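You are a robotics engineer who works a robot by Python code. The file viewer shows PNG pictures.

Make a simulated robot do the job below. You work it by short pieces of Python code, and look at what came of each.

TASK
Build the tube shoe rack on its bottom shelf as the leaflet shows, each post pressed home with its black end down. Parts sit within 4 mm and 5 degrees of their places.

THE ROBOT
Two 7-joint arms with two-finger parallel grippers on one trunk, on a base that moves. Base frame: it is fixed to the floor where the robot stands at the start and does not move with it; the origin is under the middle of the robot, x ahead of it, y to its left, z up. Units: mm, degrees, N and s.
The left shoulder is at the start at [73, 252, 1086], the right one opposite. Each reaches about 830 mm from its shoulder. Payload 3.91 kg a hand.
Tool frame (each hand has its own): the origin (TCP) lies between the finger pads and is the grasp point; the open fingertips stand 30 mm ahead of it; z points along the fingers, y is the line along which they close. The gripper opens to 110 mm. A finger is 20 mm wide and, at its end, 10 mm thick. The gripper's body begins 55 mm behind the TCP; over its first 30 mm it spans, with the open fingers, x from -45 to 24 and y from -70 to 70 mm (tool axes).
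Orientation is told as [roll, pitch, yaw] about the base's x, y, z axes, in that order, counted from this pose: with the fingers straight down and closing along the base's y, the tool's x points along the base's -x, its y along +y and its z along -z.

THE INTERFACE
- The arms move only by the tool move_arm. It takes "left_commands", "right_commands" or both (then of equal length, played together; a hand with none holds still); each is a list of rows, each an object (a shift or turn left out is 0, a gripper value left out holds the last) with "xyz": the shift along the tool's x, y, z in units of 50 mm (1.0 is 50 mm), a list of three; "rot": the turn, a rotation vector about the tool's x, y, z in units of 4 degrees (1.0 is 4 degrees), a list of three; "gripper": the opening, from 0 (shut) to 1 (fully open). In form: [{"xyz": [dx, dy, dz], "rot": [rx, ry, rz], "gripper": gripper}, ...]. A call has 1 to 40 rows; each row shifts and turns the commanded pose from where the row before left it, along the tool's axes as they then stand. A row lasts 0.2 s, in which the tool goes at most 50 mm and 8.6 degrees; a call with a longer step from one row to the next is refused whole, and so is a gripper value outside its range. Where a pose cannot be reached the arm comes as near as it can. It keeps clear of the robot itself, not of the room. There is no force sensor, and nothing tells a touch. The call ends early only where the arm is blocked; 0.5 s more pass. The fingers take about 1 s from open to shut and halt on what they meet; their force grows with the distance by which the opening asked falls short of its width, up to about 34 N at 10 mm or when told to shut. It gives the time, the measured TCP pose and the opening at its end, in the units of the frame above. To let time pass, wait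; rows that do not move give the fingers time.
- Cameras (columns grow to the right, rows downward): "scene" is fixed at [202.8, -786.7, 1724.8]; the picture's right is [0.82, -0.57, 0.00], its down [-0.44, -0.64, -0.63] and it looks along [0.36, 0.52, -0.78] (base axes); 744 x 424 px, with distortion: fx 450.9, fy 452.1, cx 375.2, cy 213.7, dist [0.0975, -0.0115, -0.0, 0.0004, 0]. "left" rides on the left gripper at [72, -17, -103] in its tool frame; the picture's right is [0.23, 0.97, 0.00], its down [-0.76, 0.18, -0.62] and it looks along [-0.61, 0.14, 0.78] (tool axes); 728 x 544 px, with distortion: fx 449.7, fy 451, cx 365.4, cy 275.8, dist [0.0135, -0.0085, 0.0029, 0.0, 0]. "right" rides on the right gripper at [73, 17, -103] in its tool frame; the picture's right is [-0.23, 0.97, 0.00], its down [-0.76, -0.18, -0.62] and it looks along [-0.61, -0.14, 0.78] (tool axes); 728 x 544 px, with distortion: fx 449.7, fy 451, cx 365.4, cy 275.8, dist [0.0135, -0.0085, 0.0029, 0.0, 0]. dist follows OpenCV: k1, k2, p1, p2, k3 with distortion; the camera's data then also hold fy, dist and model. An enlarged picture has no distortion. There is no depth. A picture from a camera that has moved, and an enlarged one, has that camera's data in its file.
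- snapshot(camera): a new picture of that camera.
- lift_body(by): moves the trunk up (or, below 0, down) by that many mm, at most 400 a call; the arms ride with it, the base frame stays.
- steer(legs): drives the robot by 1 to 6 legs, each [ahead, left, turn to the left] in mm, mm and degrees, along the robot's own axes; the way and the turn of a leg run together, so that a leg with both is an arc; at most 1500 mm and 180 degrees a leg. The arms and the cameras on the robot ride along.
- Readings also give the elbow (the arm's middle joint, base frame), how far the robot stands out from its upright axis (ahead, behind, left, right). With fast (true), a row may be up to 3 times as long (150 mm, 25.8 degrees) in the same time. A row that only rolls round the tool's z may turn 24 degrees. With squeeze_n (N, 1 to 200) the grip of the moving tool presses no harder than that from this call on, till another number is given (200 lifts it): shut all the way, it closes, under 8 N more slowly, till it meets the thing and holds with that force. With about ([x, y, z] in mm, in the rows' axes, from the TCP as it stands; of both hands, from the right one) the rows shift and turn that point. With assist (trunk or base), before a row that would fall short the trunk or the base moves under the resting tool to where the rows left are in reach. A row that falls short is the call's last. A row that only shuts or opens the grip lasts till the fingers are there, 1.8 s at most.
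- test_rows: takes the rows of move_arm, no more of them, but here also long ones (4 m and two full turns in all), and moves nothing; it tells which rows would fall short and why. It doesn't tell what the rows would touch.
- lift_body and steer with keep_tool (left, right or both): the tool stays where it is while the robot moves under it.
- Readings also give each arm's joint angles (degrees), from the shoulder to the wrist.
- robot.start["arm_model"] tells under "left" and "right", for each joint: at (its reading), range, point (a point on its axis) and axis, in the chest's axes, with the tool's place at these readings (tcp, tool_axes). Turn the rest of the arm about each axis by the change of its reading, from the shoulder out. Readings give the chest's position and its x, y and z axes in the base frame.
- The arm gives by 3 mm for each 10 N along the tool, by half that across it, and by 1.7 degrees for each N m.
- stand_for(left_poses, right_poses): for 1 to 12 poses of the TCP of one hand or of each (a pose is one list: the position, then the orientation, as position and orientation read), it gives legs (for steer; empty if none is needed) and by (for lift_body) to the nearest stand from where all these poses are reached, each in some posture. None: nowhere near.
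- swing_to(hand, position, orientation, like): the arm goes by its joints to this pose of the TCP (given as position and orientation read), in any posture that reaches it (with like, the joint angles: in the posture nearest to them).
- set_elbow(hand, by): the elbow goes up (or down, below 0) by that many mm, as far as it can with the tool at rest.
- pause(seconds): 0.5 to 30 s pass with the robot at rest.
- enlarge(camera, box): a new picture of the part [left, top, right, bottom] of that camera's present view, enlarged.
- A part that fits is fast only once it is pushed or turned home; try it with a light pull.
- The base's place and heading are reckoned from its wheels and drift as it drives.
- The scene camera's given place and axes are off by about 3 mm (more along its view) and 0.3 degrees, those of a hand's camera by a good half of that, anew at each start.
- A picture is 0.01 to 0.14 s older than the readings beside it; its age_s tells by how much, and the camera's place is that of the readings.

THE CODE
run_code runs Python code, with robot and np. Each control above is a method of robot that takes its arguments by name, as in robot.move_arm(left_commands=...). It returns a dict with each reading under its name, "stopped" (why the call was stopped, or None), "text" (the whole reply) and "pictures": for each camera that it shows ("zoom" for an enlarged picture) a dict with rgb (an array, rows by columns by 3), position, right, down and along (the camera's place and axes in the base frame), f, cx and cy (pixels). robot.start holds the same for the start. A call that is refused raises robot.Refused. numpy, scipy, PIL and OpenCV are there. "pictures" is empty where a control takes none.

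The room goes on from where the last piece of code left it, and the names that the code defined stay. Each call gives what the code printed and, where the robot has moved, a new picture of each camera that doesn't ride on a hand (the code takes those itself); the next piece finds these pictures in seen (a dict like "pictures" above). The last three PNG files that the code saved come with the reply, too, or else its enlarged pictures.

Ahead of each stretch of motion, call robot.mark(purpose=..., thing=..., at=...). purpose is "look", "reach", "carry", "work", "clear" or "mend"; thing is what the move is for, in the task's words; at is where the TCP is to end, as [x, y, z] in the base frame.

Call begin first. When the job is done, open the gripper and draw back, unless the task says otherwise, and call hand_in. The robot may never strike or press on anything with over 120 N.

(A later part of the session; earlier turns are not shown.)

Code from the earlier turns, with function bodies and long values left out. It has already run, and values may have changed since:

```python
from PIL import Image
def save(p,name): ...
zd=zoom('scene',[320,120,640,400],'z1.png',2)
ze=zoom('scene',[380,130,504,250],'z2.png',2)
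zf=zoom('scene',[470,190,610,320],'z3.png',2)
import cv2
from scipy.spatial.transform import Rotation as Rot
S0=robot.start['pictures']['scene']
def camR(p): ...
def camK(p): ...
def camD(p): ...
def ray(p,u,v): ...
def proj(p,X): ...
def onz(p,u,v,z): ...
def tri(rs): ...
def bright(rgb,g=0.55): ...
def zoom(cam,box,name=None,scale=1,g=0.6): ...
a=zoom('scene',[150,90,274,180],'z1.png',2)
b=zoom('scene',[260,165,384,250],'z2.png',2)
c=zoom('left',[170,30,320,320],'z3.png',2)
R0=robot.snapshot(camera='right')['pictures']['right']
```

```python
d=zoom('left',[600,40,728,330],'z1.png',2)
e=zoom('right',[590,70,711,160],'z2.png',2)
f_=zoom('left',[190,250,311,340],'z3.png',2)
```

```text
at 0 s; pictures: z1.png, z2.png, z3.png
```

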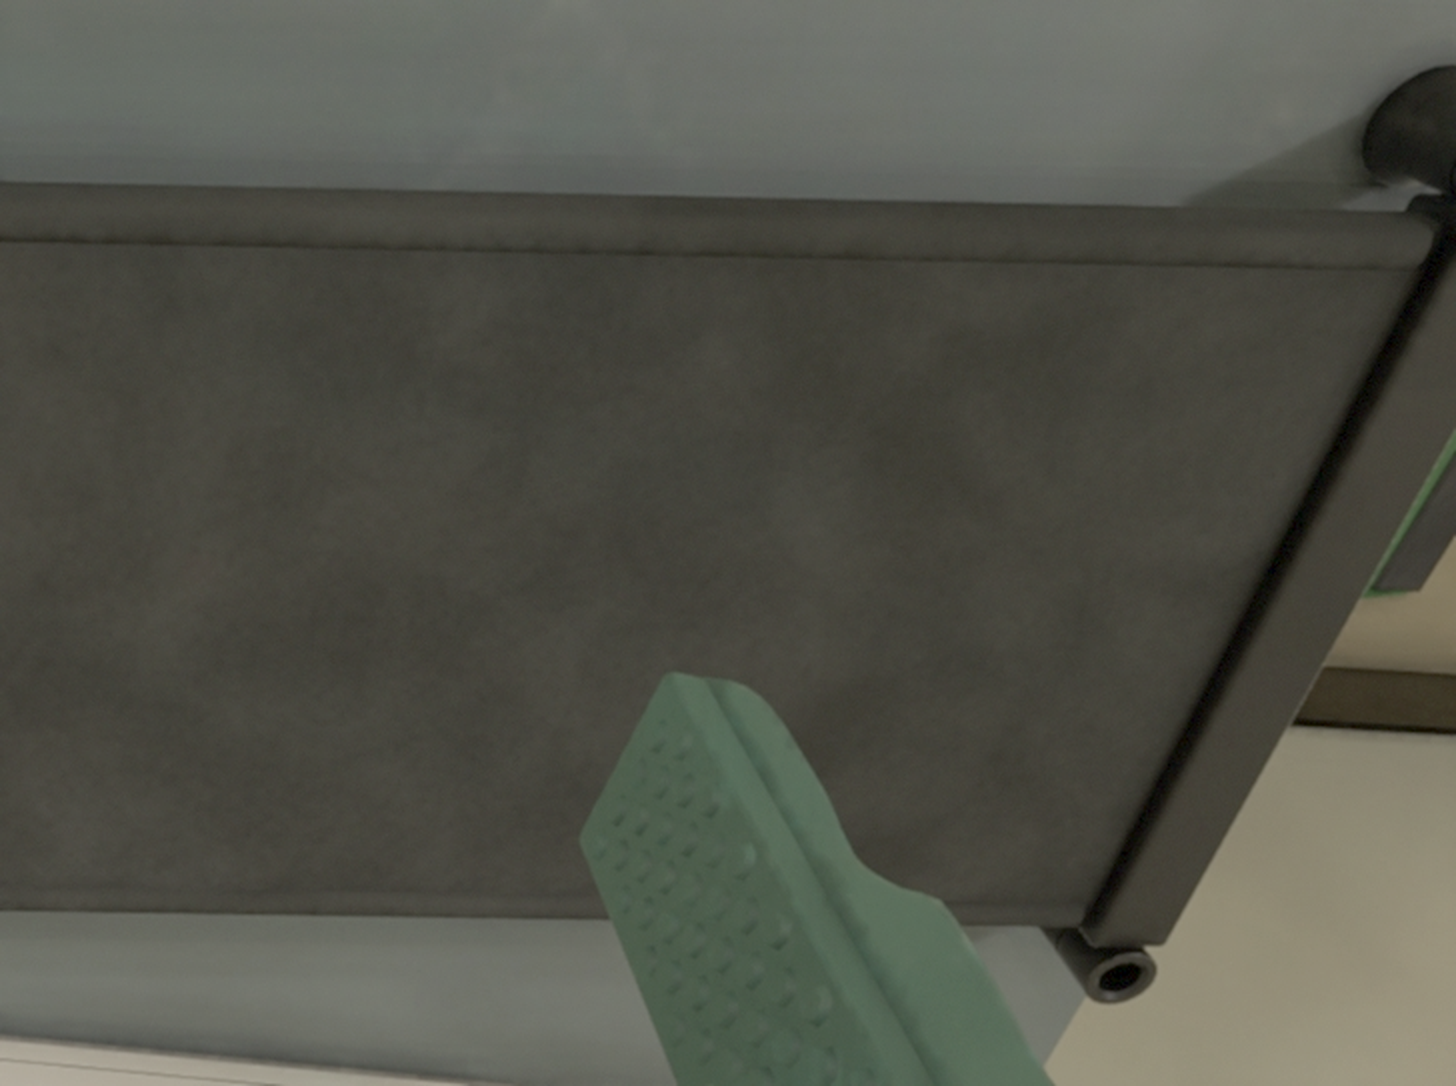

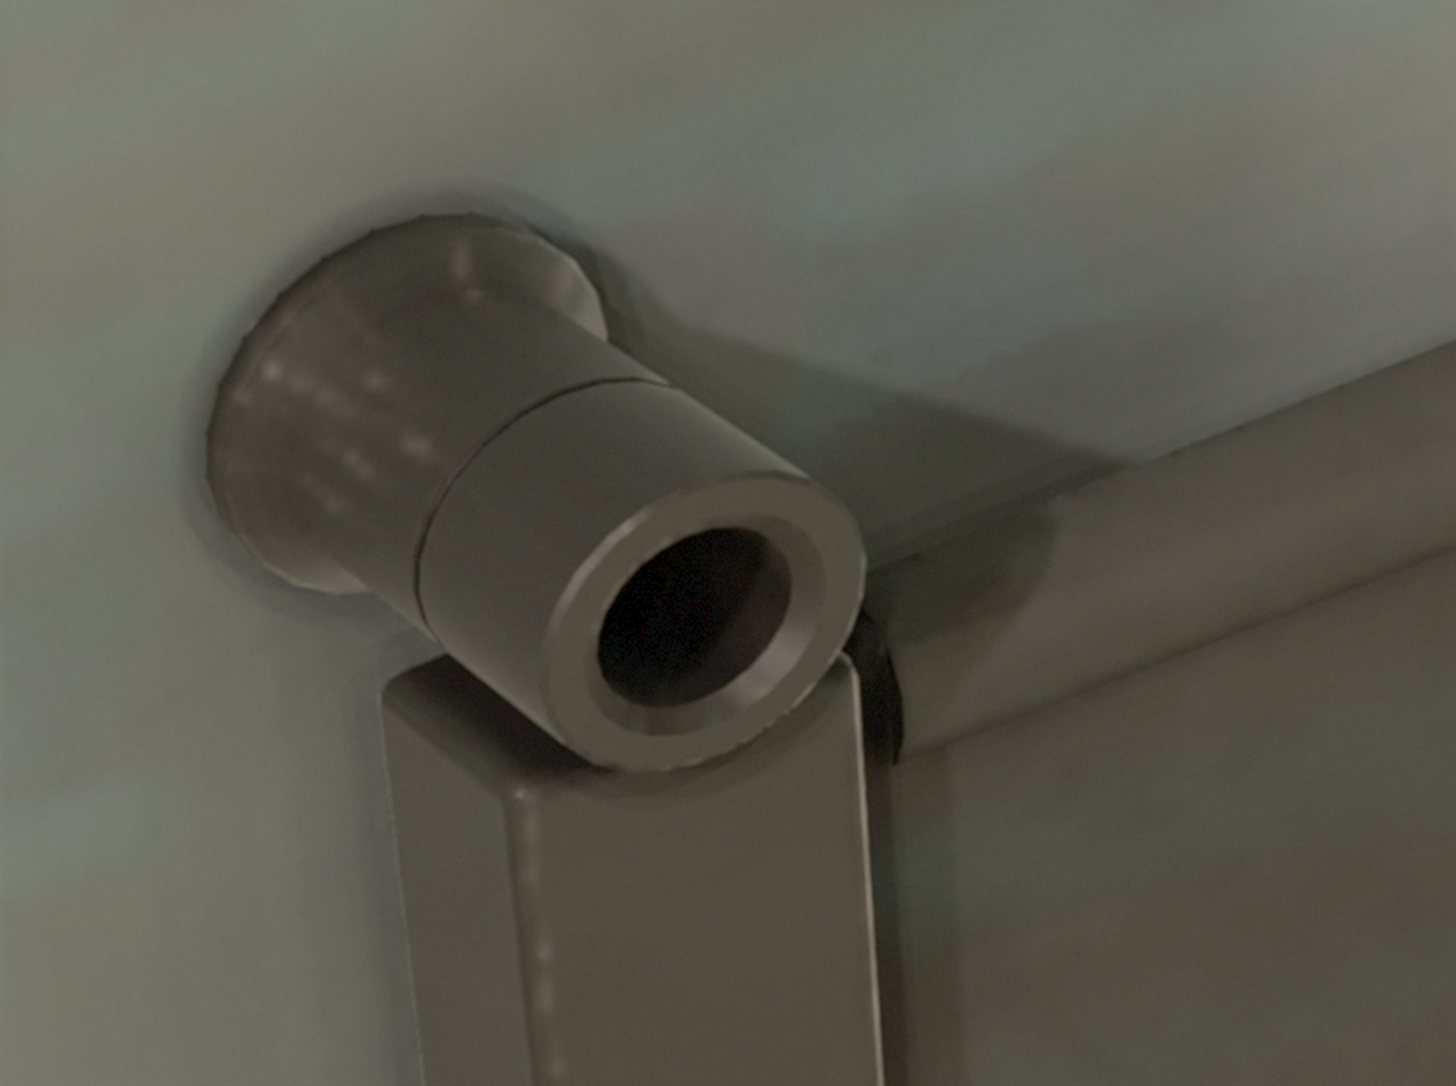

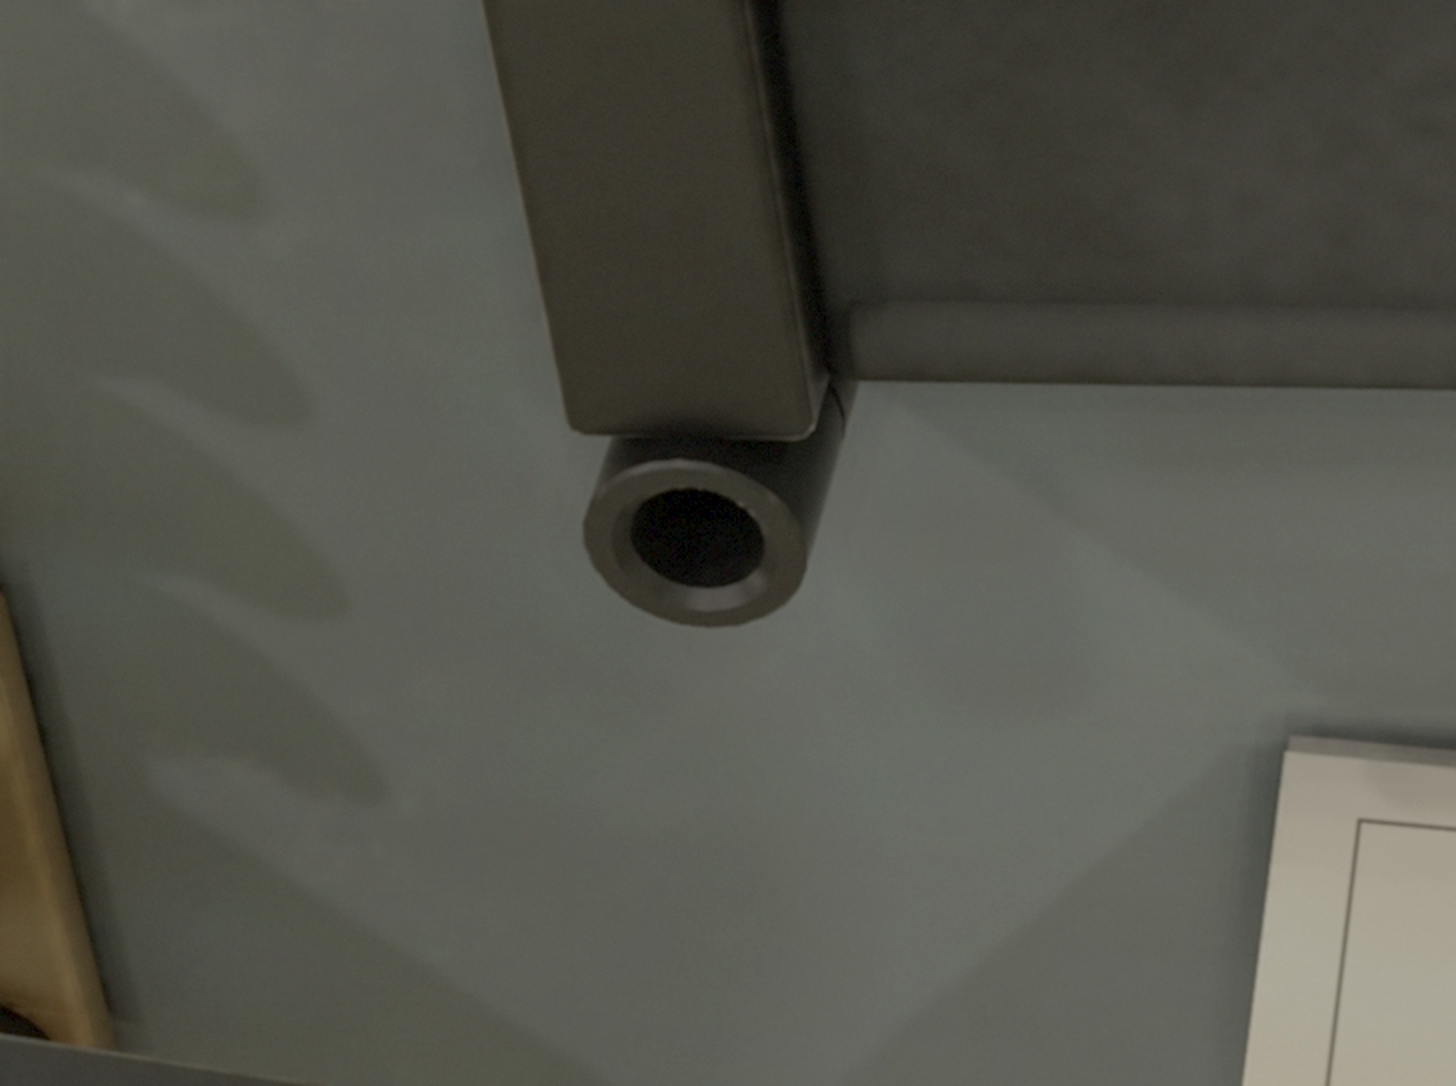

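```python
def r2(p,X,Y,s=2): return ray(p,(X+.5)/s-.5,(Y+.5)/s-.5)
def z2(p,X,Y,z,s=2): return onz(p,(X+.5)/s-.5,(Y+.5)/s-.5,z)
print('NR',tri([r2(b,380,614),r2(c,584,172),r2(e,704,621)]))
print('NR lr',tri([r2(c,584,172),r2(e,704,621)]))
print('FR',tri([r2(b,1039,113),r2(f_,695,543)]))
print('FL',tri([r2(a,1066,131),r2(d,1121,975)]))
X,_=tri([r2(c,584,172),r2(e,704,621)]);zs=X[2]
for n,p,u,v in [('NL',a,453,480),('FL',a,1066,131),('NR',b,380,614),('FR',b,1039,113)]: print(n,z2(p,u,v,zs))
print(z2(d,1121,975,zs),z2(f_,695,543,zs))
print('foot',tri([r2(b,409,728),r2(e,408,405),r2(c,640,120)]))
print('tray corner',tri([r2(b,794,757),r2(c,356,357)]))
print('tube0 end',tri([r2(b,880,711),r2(c,271,454)]))
print('tube7 end',tri([r2(b,1388,318),r2(c,431,1000)]))
print('tube6 end',tri([r2(b,1319,371),r2(c,411,936)]))
# diameters
print(np.linalg.norm(z2(f_,584,530,zs)-z2(f_,806,556,zs)), np.linalg.norm(z2(f_,631,531,zs-2)-z2(f_,765,545,zs-2)), np.linalg.norm(z2(f_,611,531,zs)-z2(f_,779,551,zs)))
```

```text
NR (array([419.84, -85.47, 813.2 ]), [3.804648761701119, 2.1932630209663535, 4.216305073694191])
NR lr (array([423.71, -86.21, 805.69]), [0.5058913346665614, 0.5058913346665768])
FR (array([649.98, -33.86, 818.64]), [0.5977413168513588, 0.5977413168511999])
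FL (array([544.87, 403.1 , 831.8 ]), [0.3872856043824603, 0.387285604382353])
NL [319.26 386.19 805.69]
FL [555.18 438.47 805.69]
NR [419.62 -75.9  805.69]
FR [655.75 -23.6  805.69]
[562.07 429.3  805.69] [662.72 -35.5  805.69]
foot (array([420.25, -85.21, 764.78]), [3.6034160415119887, 3.6476575243452007, 2.393448953100705])
tray corner (array([ 494.76, -152.57,  771.45]), [0.8520849939188082, 0.8520849939186464])
tube0 end (array([ 514.63, -166.84,  793.33]), [1.8129089552279951, 1.8129089552281028])
tube7 end (array([ 698.01, -134.03,  794.67]), [0.7862344594495667, 0.7862344594493224])
tube6 end (array([ 671.37, -138.96,  794.94]), [0.8813713908763758, 0.8813713908765576])
21.450146875205014 13.005247124699977 16.227510568653454
at 0 s; pictures: none, as the robot has not moved
```

```python
zt=765
print('table corners',z2(a,220,638,zt),z2(zd,1157,427,zt),z2(zd,470,840,zt),z2(zd,90,455,zt),z2(zd,880,770,zt))
print('leaflet foot',z2(zd,381,140,zt),z2(zd,521,58,zt),z2(a,1362,95,zt))
print('tray',[z2(zd,u,v,773) for u,v in [(288,368),(812,822),(1087,480),(583,145)]])
for zz in (800,):
  print('post bottoms',[z2(ze,u,v,zz) for u,v in [(682,322),(798,400),(920,481),(1047,566),(1180,655),(1319,747)]],[z2(zf,u,v,zz) for u,v in [(786,391),(927,485)]])
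# height of post: vertical line fit
def vert(p,bot,top,zb):
    B=z2(p,*bot,zb); o,dd=r2(p,*top); return B,tri([(o,dd),(B,np.array([0,0,1.]))])
print(vert(ze,(682,322),(717,71),800)); print(vert(zf,(927,485),(1056,268),800))
print('rail sockets',[z2(ze,u,v,820) for u,v in [(431,360),(922,705),(996,748)]],z2(zf,915,697,820))
print('red',[z2(ze,u,v,820) for u,v in [(507,320),(993,655),(1065,703)]],z2(zf,971,645,820))
print('tube ends',[z2(zd,u,v,794) for u,v in [(314,356),(810,776),(474,236),(960,593)]])
Image.fromarray(bright(S0['rgb'])).resize((1488,848),Image.LANCZOS).save('s.png')
```

```text
table corners [236.55 407.85 765.  ] [1053.63 -610.16  765.  ] [ 394.35 -553.97  765.  ] [ 319.57 -130.06  765.  ] [ 655.95 -679.05  765.  ]
leaflet foot [713.4   35.76 765.  ] [897.98  52.56 765.  ] [667.7  450.49 765.  ]
tray [array([ 494.2 , -152.95,  773.  ]), array([ 588.59, -678.43,  773.  ]), array([ 958.52, -611.4 ,  773.  ]), array([865.46, -88.71, 773.  ])]
post bottoms [array([ 848.27, -148.36,  800.  ]), array([ 858.48, -207.22,  800.  ]), array([ 869.13, -266.14,  800.  ]), array([ 879.52, -325.11,  800.  ]), array([ 889.92, -384.16,  800.  ]), array([ 900.65, -442.81,  800.  ])] [array([ 910.98, -501.65,  800.  ]), array([ 921.42, -560.17,  800.  ])]
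(array([ 848.27, -148.36,  800.  ]), (array([ 848.2 , -148.29,  932.67]), [0.10129011268505701, 0.10129011268515593]))
(array([ 921.42, -560.17,  800.  ]), (array([ 921.41, -560.14,  932.64]), [0.03171149651082833, 0.03171149651085723]))
rail sockets [array([ 741.44, -122.16,  820.  ]), array([ 783.82, -356.56,  820.  ]), array([ 792.28, -385.57,  820.  ])] [ 834.66 -620.03  820.  ]
red [array([ 778.74, -121.99,  820.  ]), array([ 819.99, -354.37,  820.  ]), array([ 826.03, -384.99,  820.  ])] [ 866.52 -617.61  820.  ]
tube ends [array([ 511.89, -168.79,  794.  ]), array([ 600.65, -658.16,  794.  ]), array([ 699.15, -137.62,  794.  ]), array([ 786.92, -624.19,  794.  ])]
at 0 s; pictures: s.png
```

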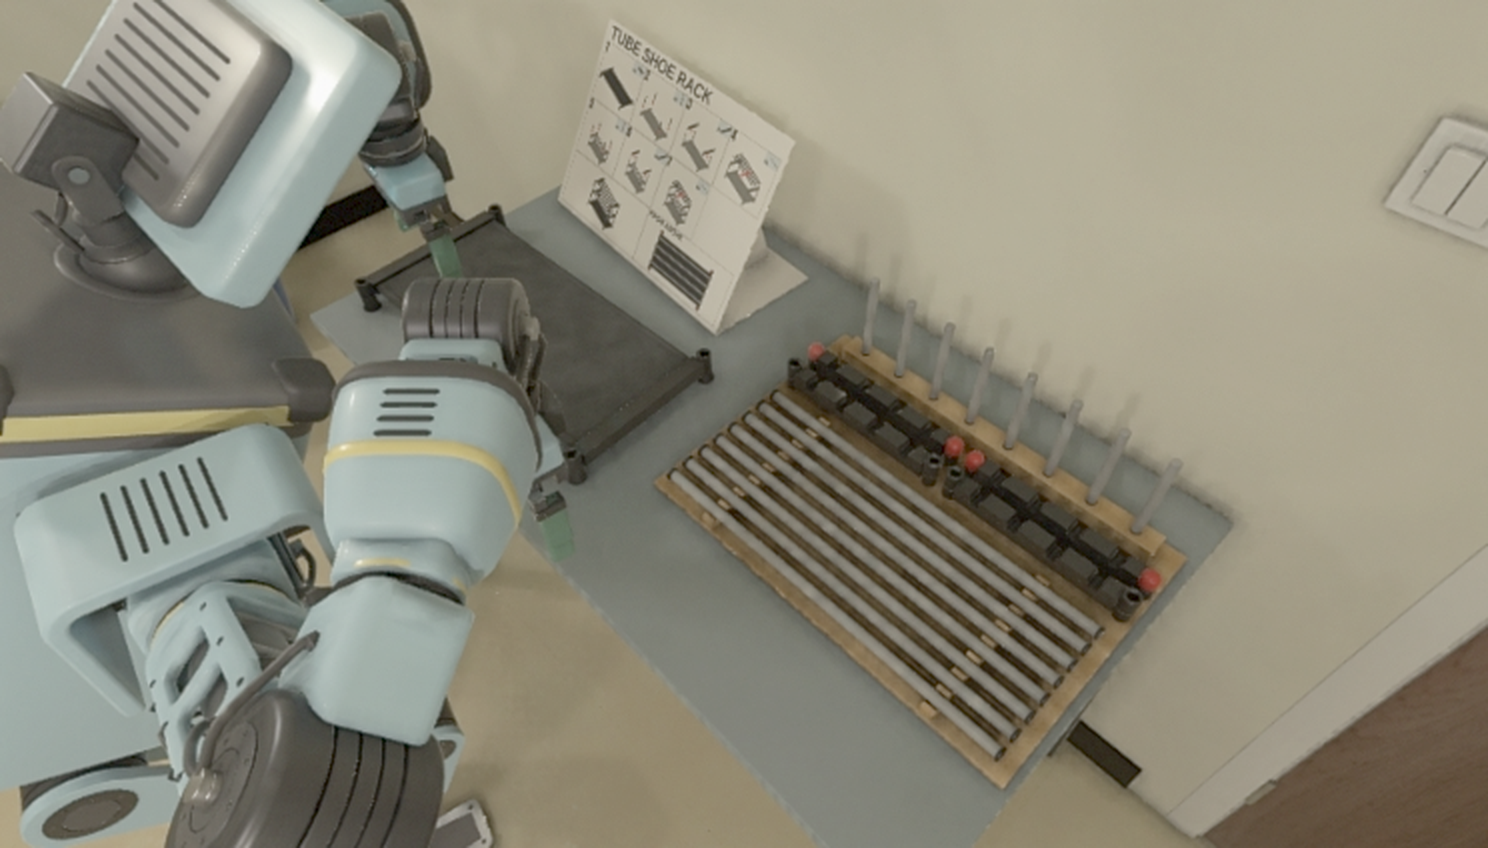

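```python
TH=np.radians(10.1); U=np.array([np.cos(TH),np.sin(TH),0]);V=np.array([-np.sin(TH),np.cos(TH),0])
def W(u,v,z): return u*U+v*V+np.array([0,0,z])
def uvz(X): X=np.array(X); return np.array([X@U,X@V,X[2]])
def pose(u,v,z,r=0,p=0,y=10): return [float(t) for t in W(u,v,z)]+[r,p,y]
def sf(l=None,r=None):
    kw={}
    if l: kw['left_poses']=l
    if r: kw['right_poses']=r
    try:
        o=robot.stand_for(**kw); print(o['text'])
    except robot.Refused as ex: print('refused',ex)
sf(r=[pose(810,-293,890)])
sf(r=[pose(810,-712,890)])
sf(r=[pose(810,-293,890),pose(810,-473,890),pose(402,-158,930),pose(639,-148,930)])
sf(r=[pose(810,-293,890),pose(810,-473,890),pose(402,-158,930),pose(639,-148,930),pose(620,322,930),pose(383,313,930)])
sf(r=[pose(745,-637,810,y=-80),pose(745,-368,810,y=-80)])
sf(r=[pose(745,-637,810,y=100),pose(745,-368,810,y=100)])
sf(l=[pose(810,-293,890)],r=[pose(810,-712,890)])
sf(r=[pose(810,-293,890,p=-45),pose(810,-473,890,p=-45)])
```

```text
legs: [[225.0, 0.0, 0.0], [0.0, 0.0, 15.0]]
by: 0.0
legs: [[300.0, -225.0, 0.0], [0.0, 0.0, 15.0]]
by: 0.0
legs: [[225.0, -150.0, 0.0], [0.0, 0.0, 30.0]]
by: 100.0
legs: None
by: None
legs: [[300.0, -225.0, 0.0]]
by: 0.0
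legs: [[300.0, -225.0, 0.0]]
by: 0.0
legs: [[300.0, -300.0, 0.0]]
by: 0.0
legs: [[150.0, -75.0, 0.0]]
by: -100.0
at 0 s; pictures: scene
```

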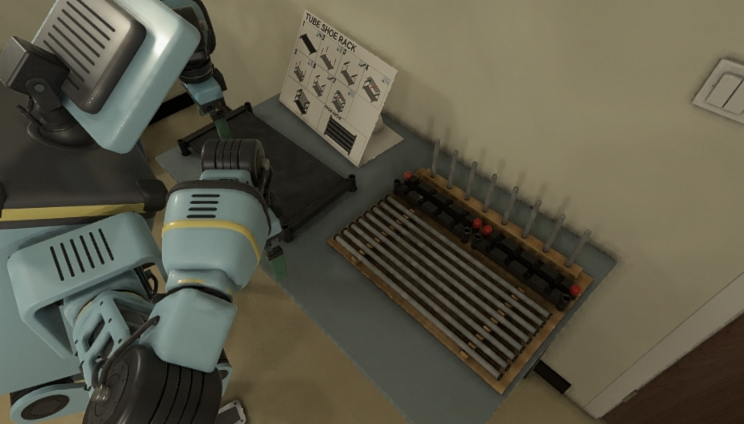

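```python
g1=zoom('scene',[385,140,509,210],'z1.png',2,0.5)
g2=zoom('scene',[420,190,544,260],'z2.png',2,0.5)
g3=zoom('scene',[490,250,614,320],'z3.png',2,0.5)
```

```text
at 0 s; pictures: z1.png, z2.png, z3.png
```

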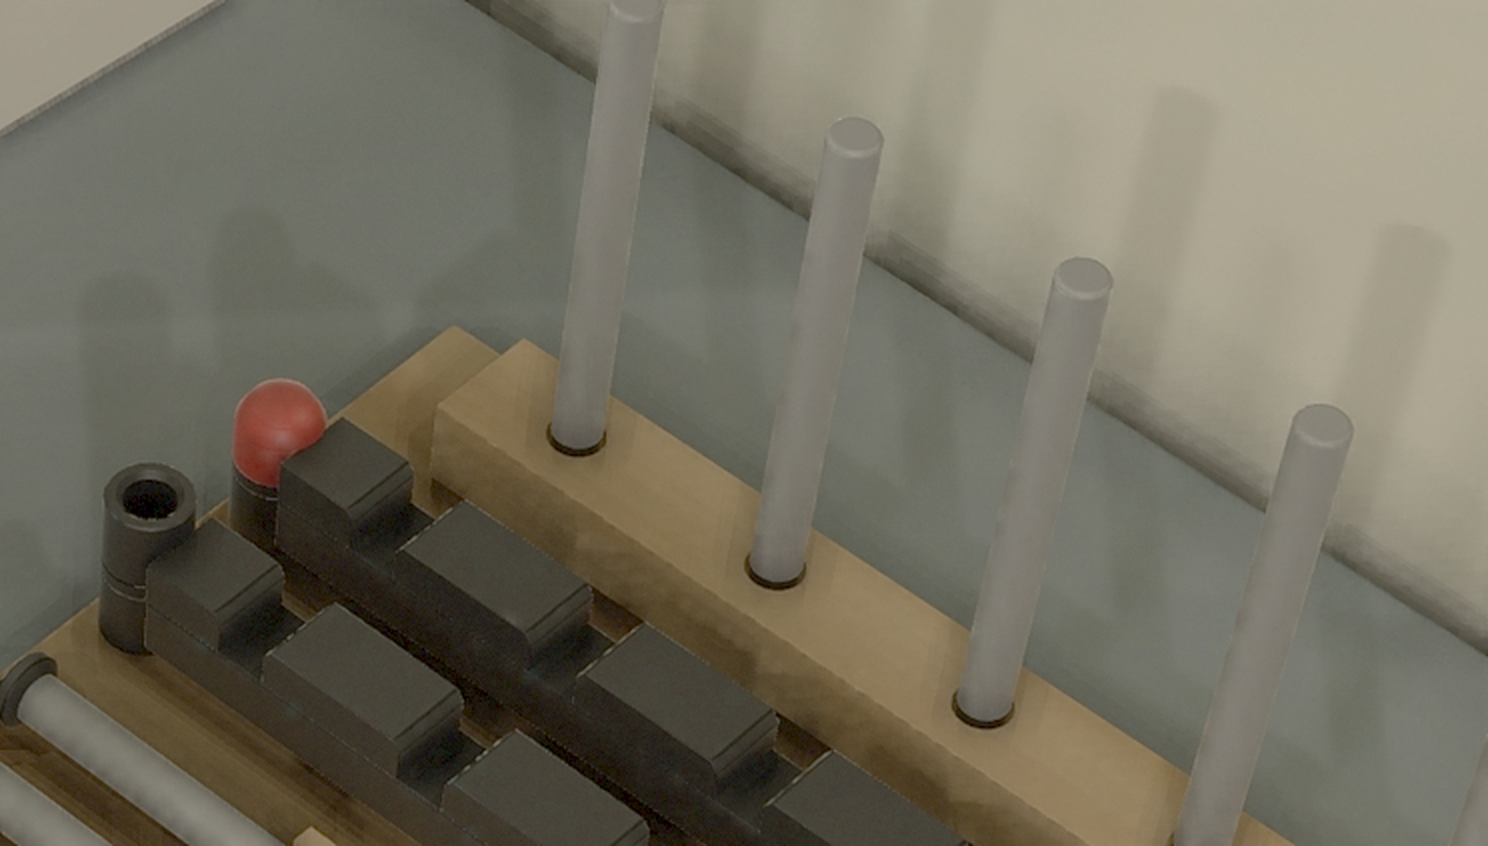

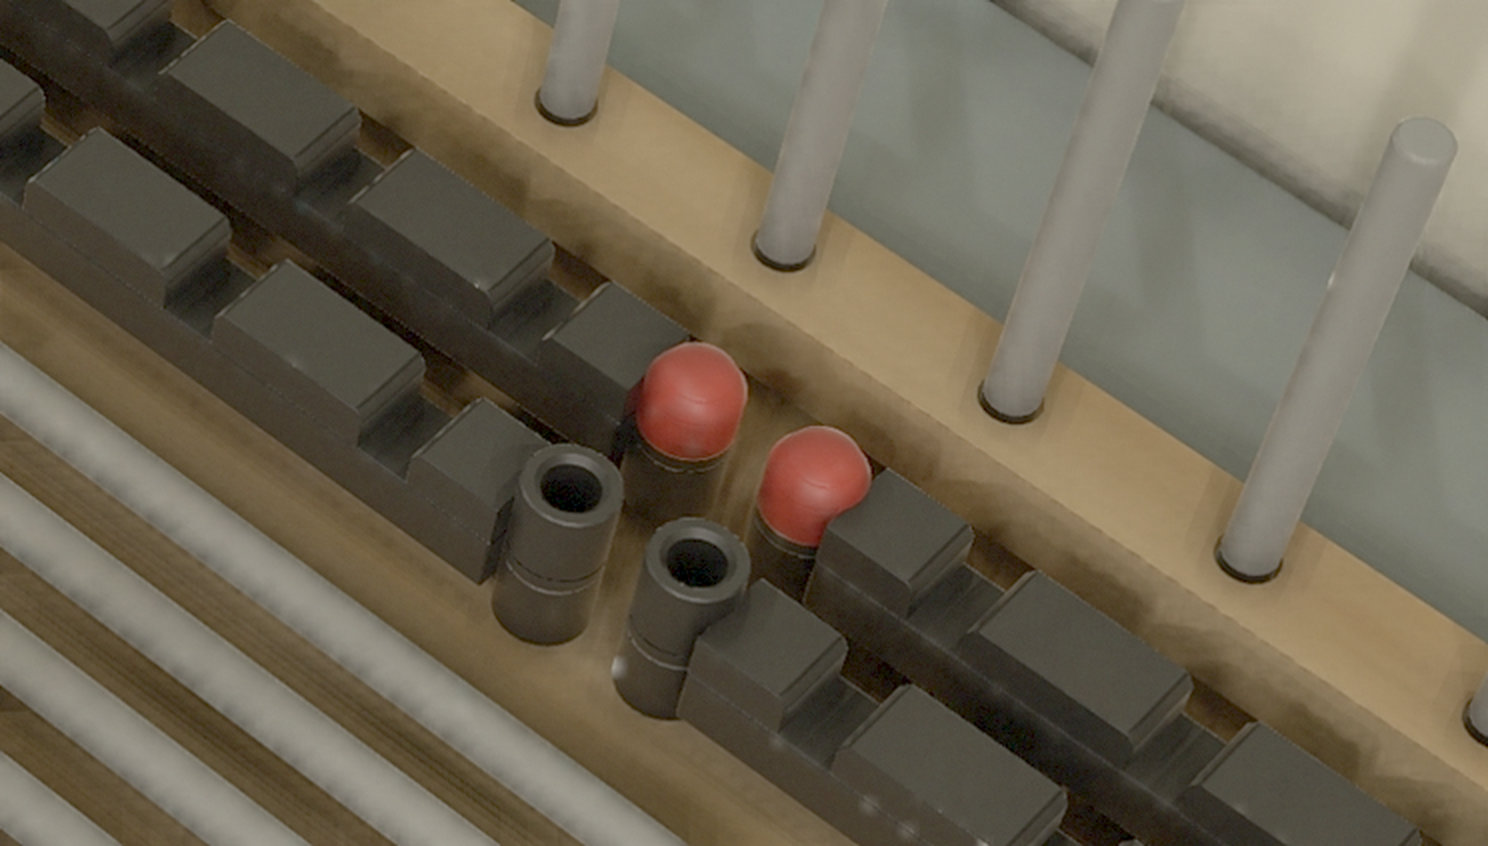

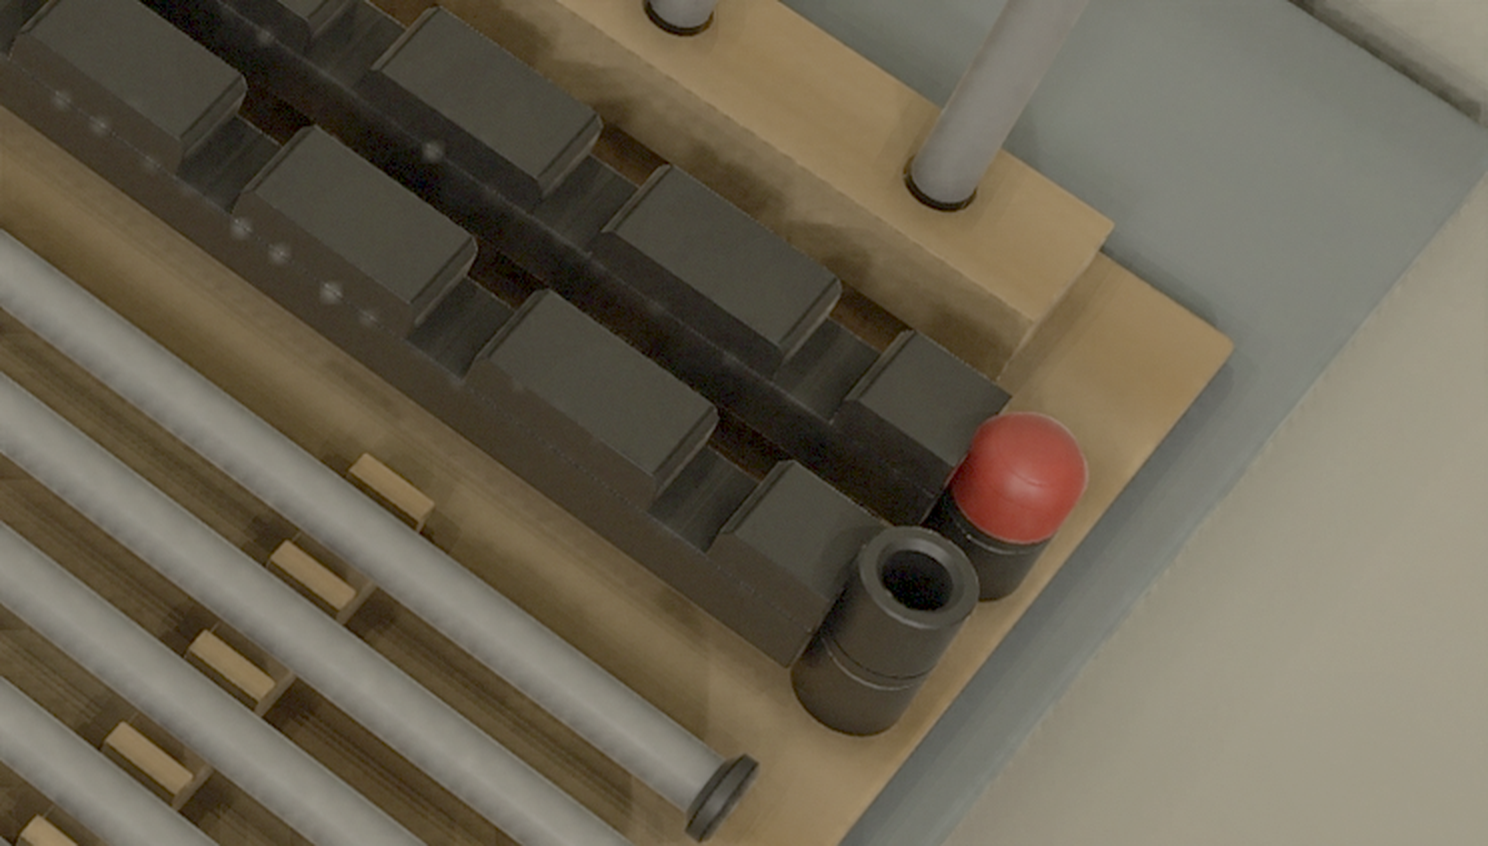

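```python
h1=zoom('scene',[0,150,420,424],'z1.png',2,0.5)
im=Image.fromarray(bright(S0['rgb'])).resize((1488,848),Image.LANCZOS)
from PIL import ImageDraw
dr=ImageDraw.Draw(im)
for z,col in [(0,'red'),(400,'yellow'),(765,'cyan'),(1096,'magenta')]:
    for y in (0,-150,-300):
        pts=proj(S0,[[x,y,z] for x in range(-200,401,100)])*2
        dr.line([tuple(p) for p in pts],fill=col)
        for x,p in zip(range(-200,401,100),pts):
            dr.text(tuple(p),f'{x}',fill=col)
im.save('s.png')
Image.fromarray(bright(R0['rgb'])).resize((1456,1088),Image.LANCZOS).save('r.png')
```

```text
at 0 s; pictures: z1.png, s.png, r.png
```

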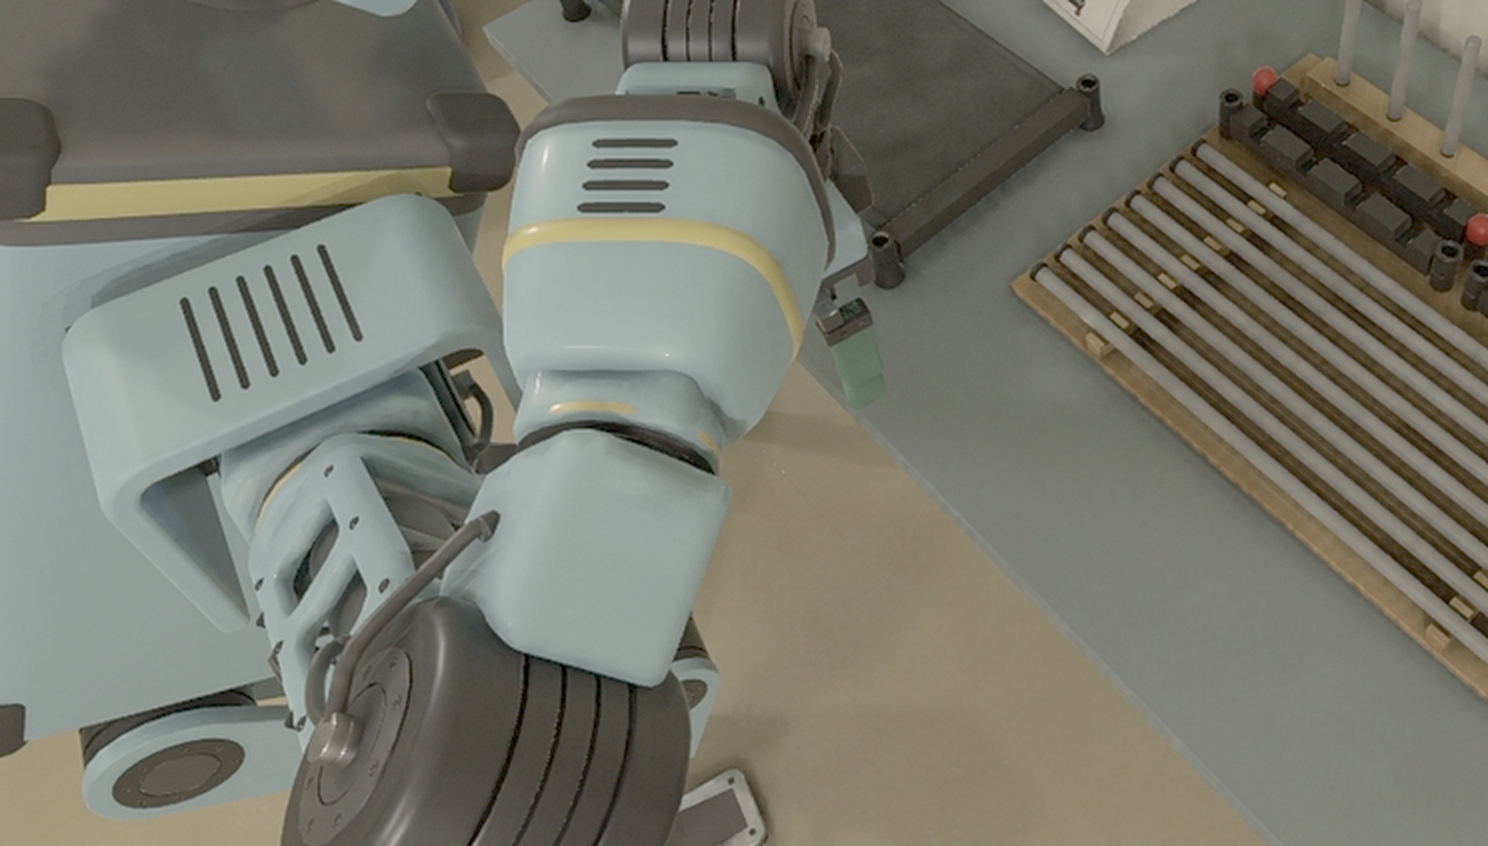

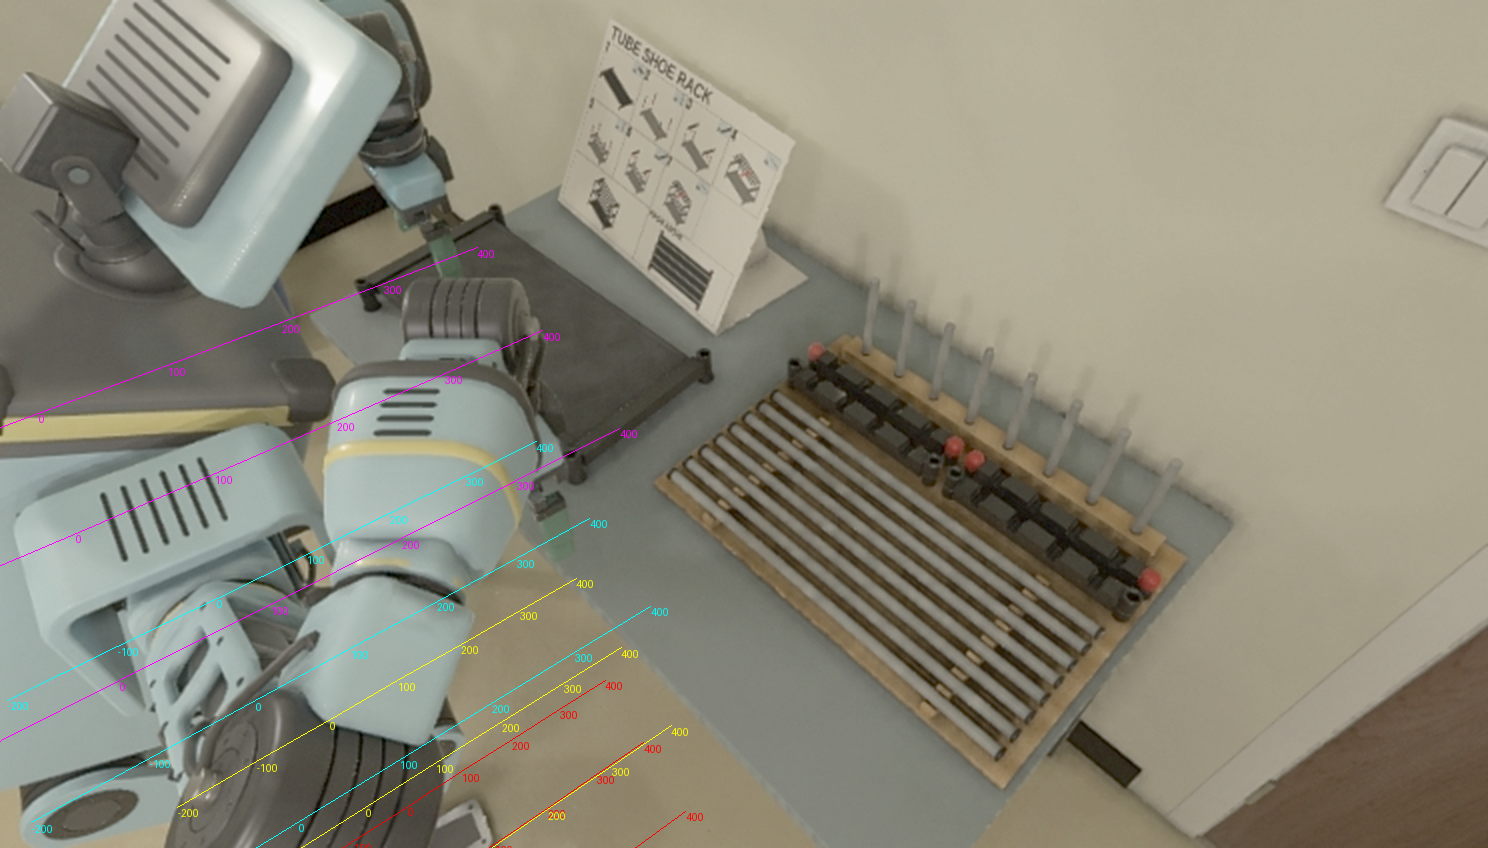

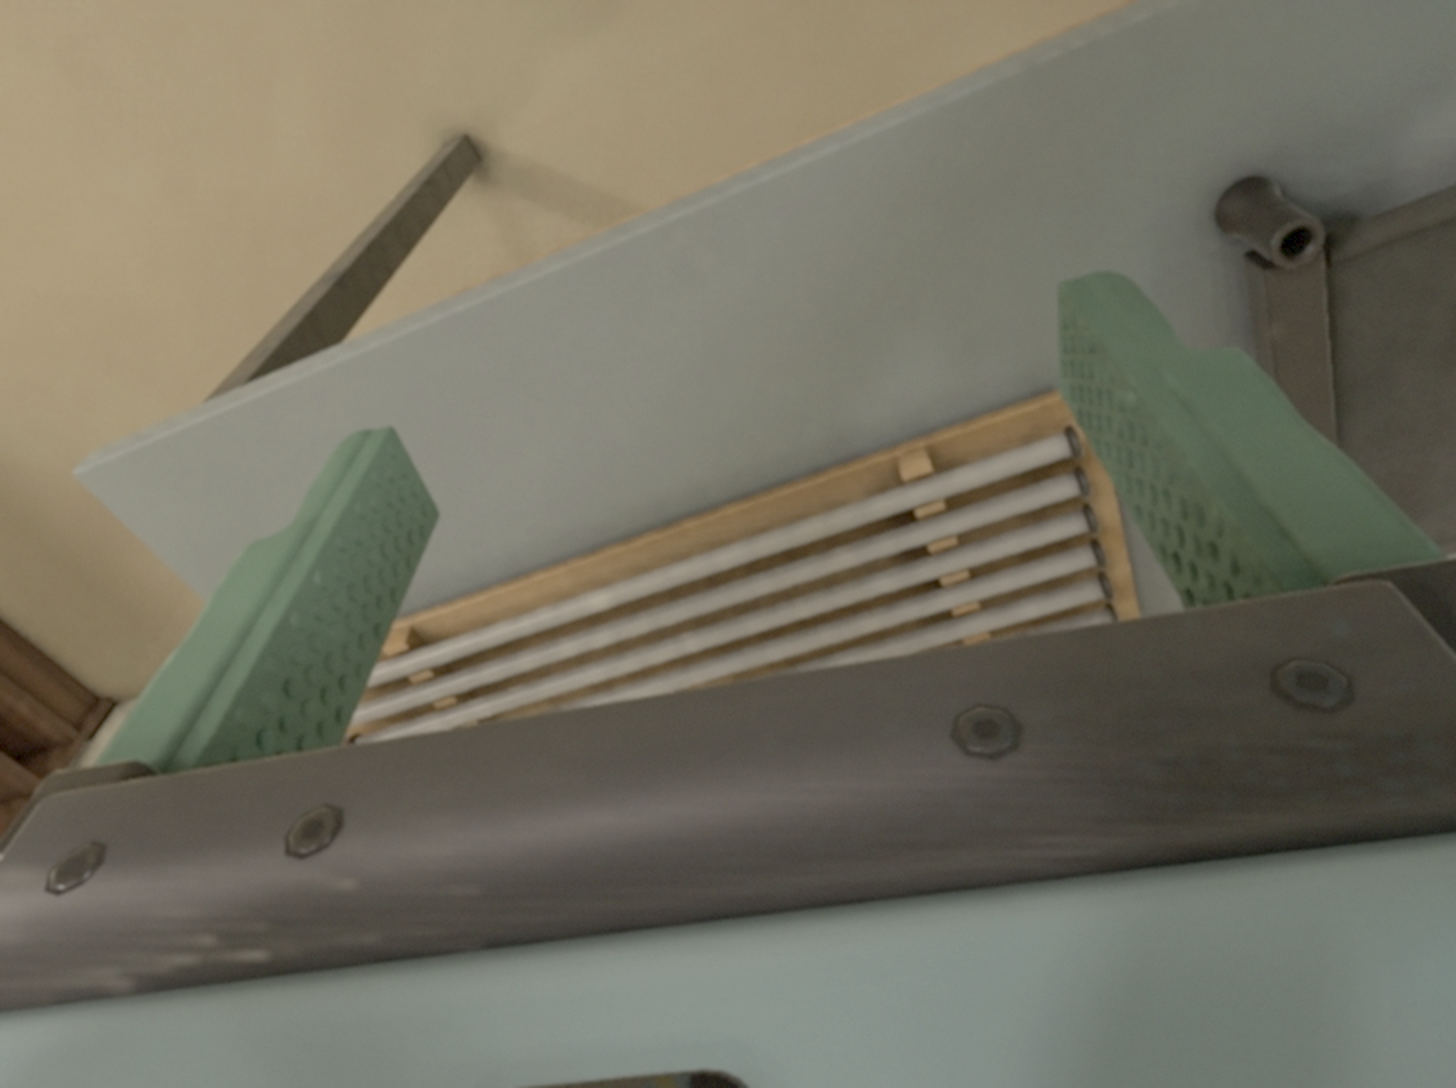

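```python
print('leg foot',uvz(z2(R0,468,148,0)),uvz(z2(R0,484,155,0)),uvz(z2(R0,467,134,0)))
print('table corner',uvz(z2(R0,76,470,765)))
def ony(p,X,Y,y):
    o,d=r2(p,X,Y); return o+d*(y-o[1])/d[1]
for y in (-80,-120):
    print('hip',ony(h1,180,772,y),'knee',ony(h1,690,690,y),ony(h1,718,690,y))
for z in (150,250,350): print('base corner',z2(h1,765,835,z),z2(h1,738,772,z))
for y in (-130,-160): print('chest corner',ony(h1,520,140,y),ony(h1,490,95,y),'rear',ony(h1,20,100,y))
for y in (-80,-120): print('head front',ony(S0,400,80,y),ony(S0,250,305,y))
print('leaflet top',vert(zd,(381,140),(470,0),765))
o,dd=r2(S0,795,142); 
for vv in (-89,):
    t=(vv-o@V)/(dd@V); print('leaflet top right',uvz(o+t*dd))
AM=robot.start['arm_model']
def fk(side,q,frames=False):
    m=AM[side]; R=np.eye(3);t=np.zeros(3); pts=[];axs=[]
    for i in range(7):
        p=np.array(m['point'][i]);ax=np.array(m['axis'][i]);ax=ax/np.linalg.norm(ax)
        pts.append(R@p+t);axs.append(R@ax)
        Ri=Rot.from_rotvec(ax*np.radians(q[i]-m['at'][i])).as_matrix()
        t=R@(p-Ri@p)+t; R=R@Ri
    P=R@np.array(m['tcp'])+t; T=R@np.array(m['tool_axes']).T
    return (P,T,np.array(pts),np.array(axs))
CH=np.array(robot.start['chest axes']).T; CP=np.array(robot.start['chest position'])
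for s in('left','right'):
    P,T,pts,_=fk(s,AM[s]['at']); print(CH@P+CP,(CH@T),pts@CH.T+CP)
```

```text
leg foot [ 331.03 -750.69    0.  ] [ 345.91 -736.96    0.  ] [ 316.78 -742.65    0.  ]
table corner [ 290.99 -775.76  765.  ]
hip [-209.21  -80.    619.29] knee [110.77 -80.   289.69] [132.5  -80.   255.74]
hip [-185.89 -120.    681.86] knee [ 115.98 -120.    370.91] [ 136.48 -120.    338.89]
base corner [ 104.92 -200.18  150.  ] [ 108.55 -124.43  150.  ]
base corner [ 111.14 -237.42  250.  ] [ 114.53 -166.49  250.  ]
base corner [ 117.35 -274.67  350.  ] [ 120.52 -208.54  350.  ]
chest corner [ 211.11 -130.   1113.34] [ 208.24 -130.   1152.66] rear [  32.14 -130.   1256.03]
chest corner [ 210.73 -160.   1141.28] [ 207.99 -160.   1178.8 ] rear [  39.93 -160.   1277.44]
head front [ 360.9  -80.  1334.1] [ 185.81  -80.   1188.62]
head front [ 351.95 -120.   1356.21] [ 186.78 -120.   1218.97]
leaflet top (array([713.4 ,  35.76, 765.  ]), (array([746.89,  10.72, 940.12]), [41.81585717156187, 41.81585717156174]))
leaflet top right [ 868.81  -89.   1011.81]
[ 364.08   35.4  1103.1 ] [[-1. -0. -0.]
 [-0.  1. -0.]
 [ 0. -0. -1.]] [[  73.19  181.8  1085.88]
 [  73.19  251.8  1085.88]
 [ 168.62  276.5  1101.37]
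 [ 395.65  308.6  1152.86]
 [ 404.79  220.1  1204.21]
 [ 364.1    35.5  1293.1 ]
 [ 364.08   35.5  1238.08]]
[ 305.35 -306.4  1087.3 ] [[-1.  0.  0.]
 [ 0.  1. -0.]
 [-0. -0. -1.]] [[  73.19 -182.2  1085.88]
 [  73.19 -252.2  1085.88]
 [  76.49 -341.8  1129.76]
 [ 109.41 -543.   1246.54]
 [ 184.46 -476.6  1269.63]
 [ 305.24 -306.4  1277.26]
 [ 305.26 -306.4  1222.33]]
at 0 s; pictures: none, as the robot has not moved
```

```python
from scipy.optimize import least_squares
RD=np.diag([-1.,1,-1])
def Rrpy(r,p,y): return Rot.from_euler('xyz',[r,p,y],degrees=True).as_matrix()@RD
def rpy(R): return Rot.from_matrix(R@RD).as_euler('xyz',degrees=True)
def Rz(a): return Rot.from_euler('z',a,degrees=True).as_matrix()
def ik(side,P,R,q0,chest=None,elz=None,wq=0.02):
    cp,cr=chest if chest else (CP,CH)
    rg=np.array(AM[side]['range']); q0=np.clip(np.array(q0,float),rg[:,0]+1e-3,rg[:,1]-1e-3)
    def res(q):
        p,T,pts,_=fk(side,q); p=cr@p+cp;T=cr@T
        r=list(p-P)+list(200*Rot.from_matrix(T@R.T).as_rotvec())+list(wq*(q-q0))
        if elz is not None: r.append(0.05*((cr@pts[3]+cp)[2]-elz))
        return r
    s=least_squares(res,q0,bounds=(rg[:,0],rg[:,1]))
    p,T,pts,_=fk(side,s.x)
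    return s.x,np.linalg.norm(s.fun[:6]),pts@cr.T+cp
def stand_chest(su,sv,h,dz=0):  # table frame; right shoulder at su,sv
    c=np.array([su,sv,0])-Rz(h)@np.array([73,-252,0]); return c,(c+Rz(h)@CP+[0,0,dz],Rz(h)@CH)
def tryst(su,sv,h,tg,dz=0):
    c,ch=stand_chest(su,sv,h,dz); print('centre',c); q=AM['right']['at']
    for n,P,yaw in tg:
        q,err,pts=ik('right',np.array(P,float),Rrpy(0,0,yaw),q,ch,elz=1200+dz)
        print(f'{n:8s} err {err:5.1f} q',np.round(q),'elbow',np.round(pts[3]))
tg=[('post1',(810,-293,892),0),('FL',(620,322,915),45),('post2',(810,-353,892),0),('NL',(383,313,915),60),('railL',(500,317,1000),0),('tube0',(475,-503,815),-90),('tp',(590,82,1000),-90),('tube3',(556,-503,815),-90),('tp',(430,82,1000),-90),('post4',(810,-473,892),0),('FL2',(620,322,1110),45),('NL2',(383,313,1110),45)]
tryst(285,-170,45,tg,50)
tg=[('post8',(810,-712,892),0),('FR',(639,-148,915),45),('NR',(402,-158,915),45),('railp',(709,-637,820),0),('railR',(520,-153,1000),0),('FR2',(639,-148,1110),45),('NR2',(402,-158,1110),45),('railR2',(520,-153,1190),0)]
tryst(255,-520,45,tg,50)
print(robot.test_rows(right_commands=[{'xyz':[-4,0,0]},{'xyz':[0,2,0]}])['text'])
print(robot.test_rows(right_commands=[{'xyz':[-4,0,0]},{'xyz':[-6,2,0]}]))
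```

```text
centre [ 55.19 -43.43   0.  ]
post1    err   0.1 q [-66.  86.  86.  76.  93. -80.  27.] elbow [ 526. -402. 1133.]
FL       err  62.4 q [-63. 147.  90.  81.  86. -75.  48.] elbow [ 604.  -72. 1118.]
post2    err   0.1 q [-66.  83.  85.  70.  95. -80.  17.] elbow [ 512. -415. 1135.]
NL       err  99.2 q [-65. 147.  90. 113.  82. -70.  66.] elbow [ 604.  -72. 1106.]
railL    err  69.1 q [-53. 147.  90.  98.  94. -79. 111.] elbow [ 603.  -73. 1167.]
tube0    err   0.0 q [-66.  27.  64. 113.  84. -61.  94.] elbow [ 206. -494. 1156.]
tp       err   0.7 q [ -2. 147.  20. 114. 129. -53. 172.] elbow [ 533. -169. 1360.]
tube3    err   0.0 q [ -9. 122. -81. 102.  67.  36. 168.] elbow [ 567. -311. 1247.]
tp       err  57.2 q [  6. 147.  23. 133. 141. -43. 172.] elbow [ 508. -189. 1384.]
post4    err   0.2 q [  4. 110. -47.  49. 164. -60. -23.] elbow [ 554. -355. 1209.]
FL2      err  74.1 q [-43. 147.  90.  79. 100. -86.  47.] elbow [ 596.  -80. 1218.]
NL2      err 104.9 q [-38. 147.  90. 110. 109. -74.  78.] elbow [ 590.  -86. 1243.]
centre [  25.19 -393.43    0.  ]
post8    err   0.1 q [-45.  89.  66.  58.  95. -81.  11.] elbow [ 506. -741. 1128.]
FR       err   0.2 q [-42. 147.  55.  78. 110. -69.  37.] elbow [ 570. -432. 1205.]
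NR       err   5.3 q [-60. 147.  85. 117.  87. -85.  84.] elbow [ 575. -422. 1129.]
railp    err   0.1 q [-66.  79.  73.  93.  90. -67.  37.] elbow [ 464. -781. 1132.]
railR    err   0.0 q [-34. 145.  65. 101. 109. -77. 104.] elbow [ 563. -453. 1248.]
FR2      err   0.0 q [-35. 146.  77.  70. 109. -97.  35.] elbow [ 559. -442. 1251.]
NR2      err  11.2 q [-35. 147.  90. 111. 114. -93.  79.] elbow [ 556. -440. 1259.]
railR2   err   3.0 q [ -31.  147.   91.   85.  113. -107.  101.] elbow [ 550. -446. 1275.]
every row is in reach
{'stopped': None, 'text': 'right hand would fall short: row 2 (row 2: joint 2 at its end (1 is at the shoulder); short by 204.0 mm and 0.0 degrees; no clear posture reaches the last pose from here; it does with the base 200.0 mm ahead and 0.0 to the left; with assist the robot looks for a place from which the rows are in reach)', 'right hand would fall short': 'row 2 (row 2: joint 2 at its end (1 is at the shoulder); short by 204.0 mm and 0.0 degrees; no clear posture reaches the last pose from here; it does with the base 200.0 mm ahead and 0.0 to the left; with assist the robot looks for a place from which the rows are in reach)', 'pictures': {}}
at 0 s; pictures: scene
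```

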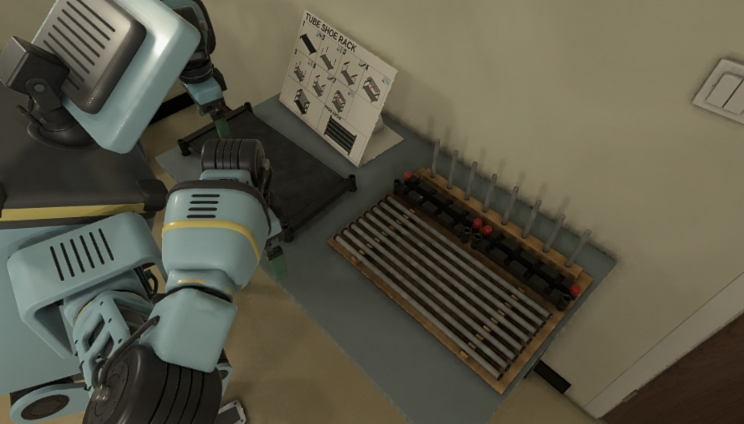

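```python
rng=np.random.default_rng(0)
def ikall(side,P,R,chest=None,elz=1200,n=25):
    rg=np.array(AM[side]['range']);out=[]
    for i in range(n):
        q0=rng.uniform(rg[:,0],rg[:,1])
        q,e,pts=ik(side,P,R,q0,chest,elz,wq=0.0005)
        if e<1 and not any(np.abs(q-o[0]).max()<15 for o in out): out.append((q,e,pts))
    return out
c_,ch=stand_chest(285,-170,45,50)
for n,P,yaw in [('post1',(810,-293,892),0),('FL',(620,322,915),45),('tube0',(475,-503,815),-90)]:
    print(n)
    for q,e,pts in ikall('right',np.array(P,float),Rrpy(0,0,yaw),ch): print(np.round(q),np.round(pts[3]))
```

```text
post1
[ 136.   26.  113.   76. -113.  -65.  -50.] [ 605.  -95. 1200.]
[ -8. 130. -37.  76.  -8.  45. 172.] [ 575. -256. 1278.]
[ -66.   86.   86.   76.  -87.   80. -153.] [ 526. -402. 1133.]
[ -31.  147.  -55.   76. -135.  -53.  -40.] [ 599. -142. 1248.]
[ 27. 104. -27.  76. 113. -65.  23.] [ 538. -379. 1200.]
[-66.  86.  86.  76.  93. -80.  27.] [ 526. -402. 1133.]
[136.  26. 113.  76.  67.  65. 130.] [ 605.  -95. 1200.]
FL
[ 135.    9. -132.   55.  127.  -69.   33.] [ 537.   40. 1200.]
[ 135.    9. -132.   55.  -53.   69. -147.] [ 537.   40. 1200.]
tube0
[150.  60. 102. 113. -90. -51. -36.] [ 589. -293. 1200.]
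[ 100.  147. -119.  113.  -87.   46.  -85.] [ 250. -493. 1216.]
[-66.  27.  64. 113.  84. -61.  94.] [ 206. -494. 1156.]
[ 100.  147. -119.  113.   93.  -46.   95.] [ 250. -493. 1216.]
[150.  60. 102. 113.  90.  51. 144.] [ 589. -293. 1200.]
[-30. 120. -78. 113.  90.  51. 144.] [ 589. -293. 1200.]
[-66.  27.  64. 113. -96.  61. -86.] [ 206. -494. 1156.]
[-30. 120. -78. 113. -90. -51. -36.] [ 589. -293. 1200.]
at 0 s; pictures: none, as the robot has not moved
```

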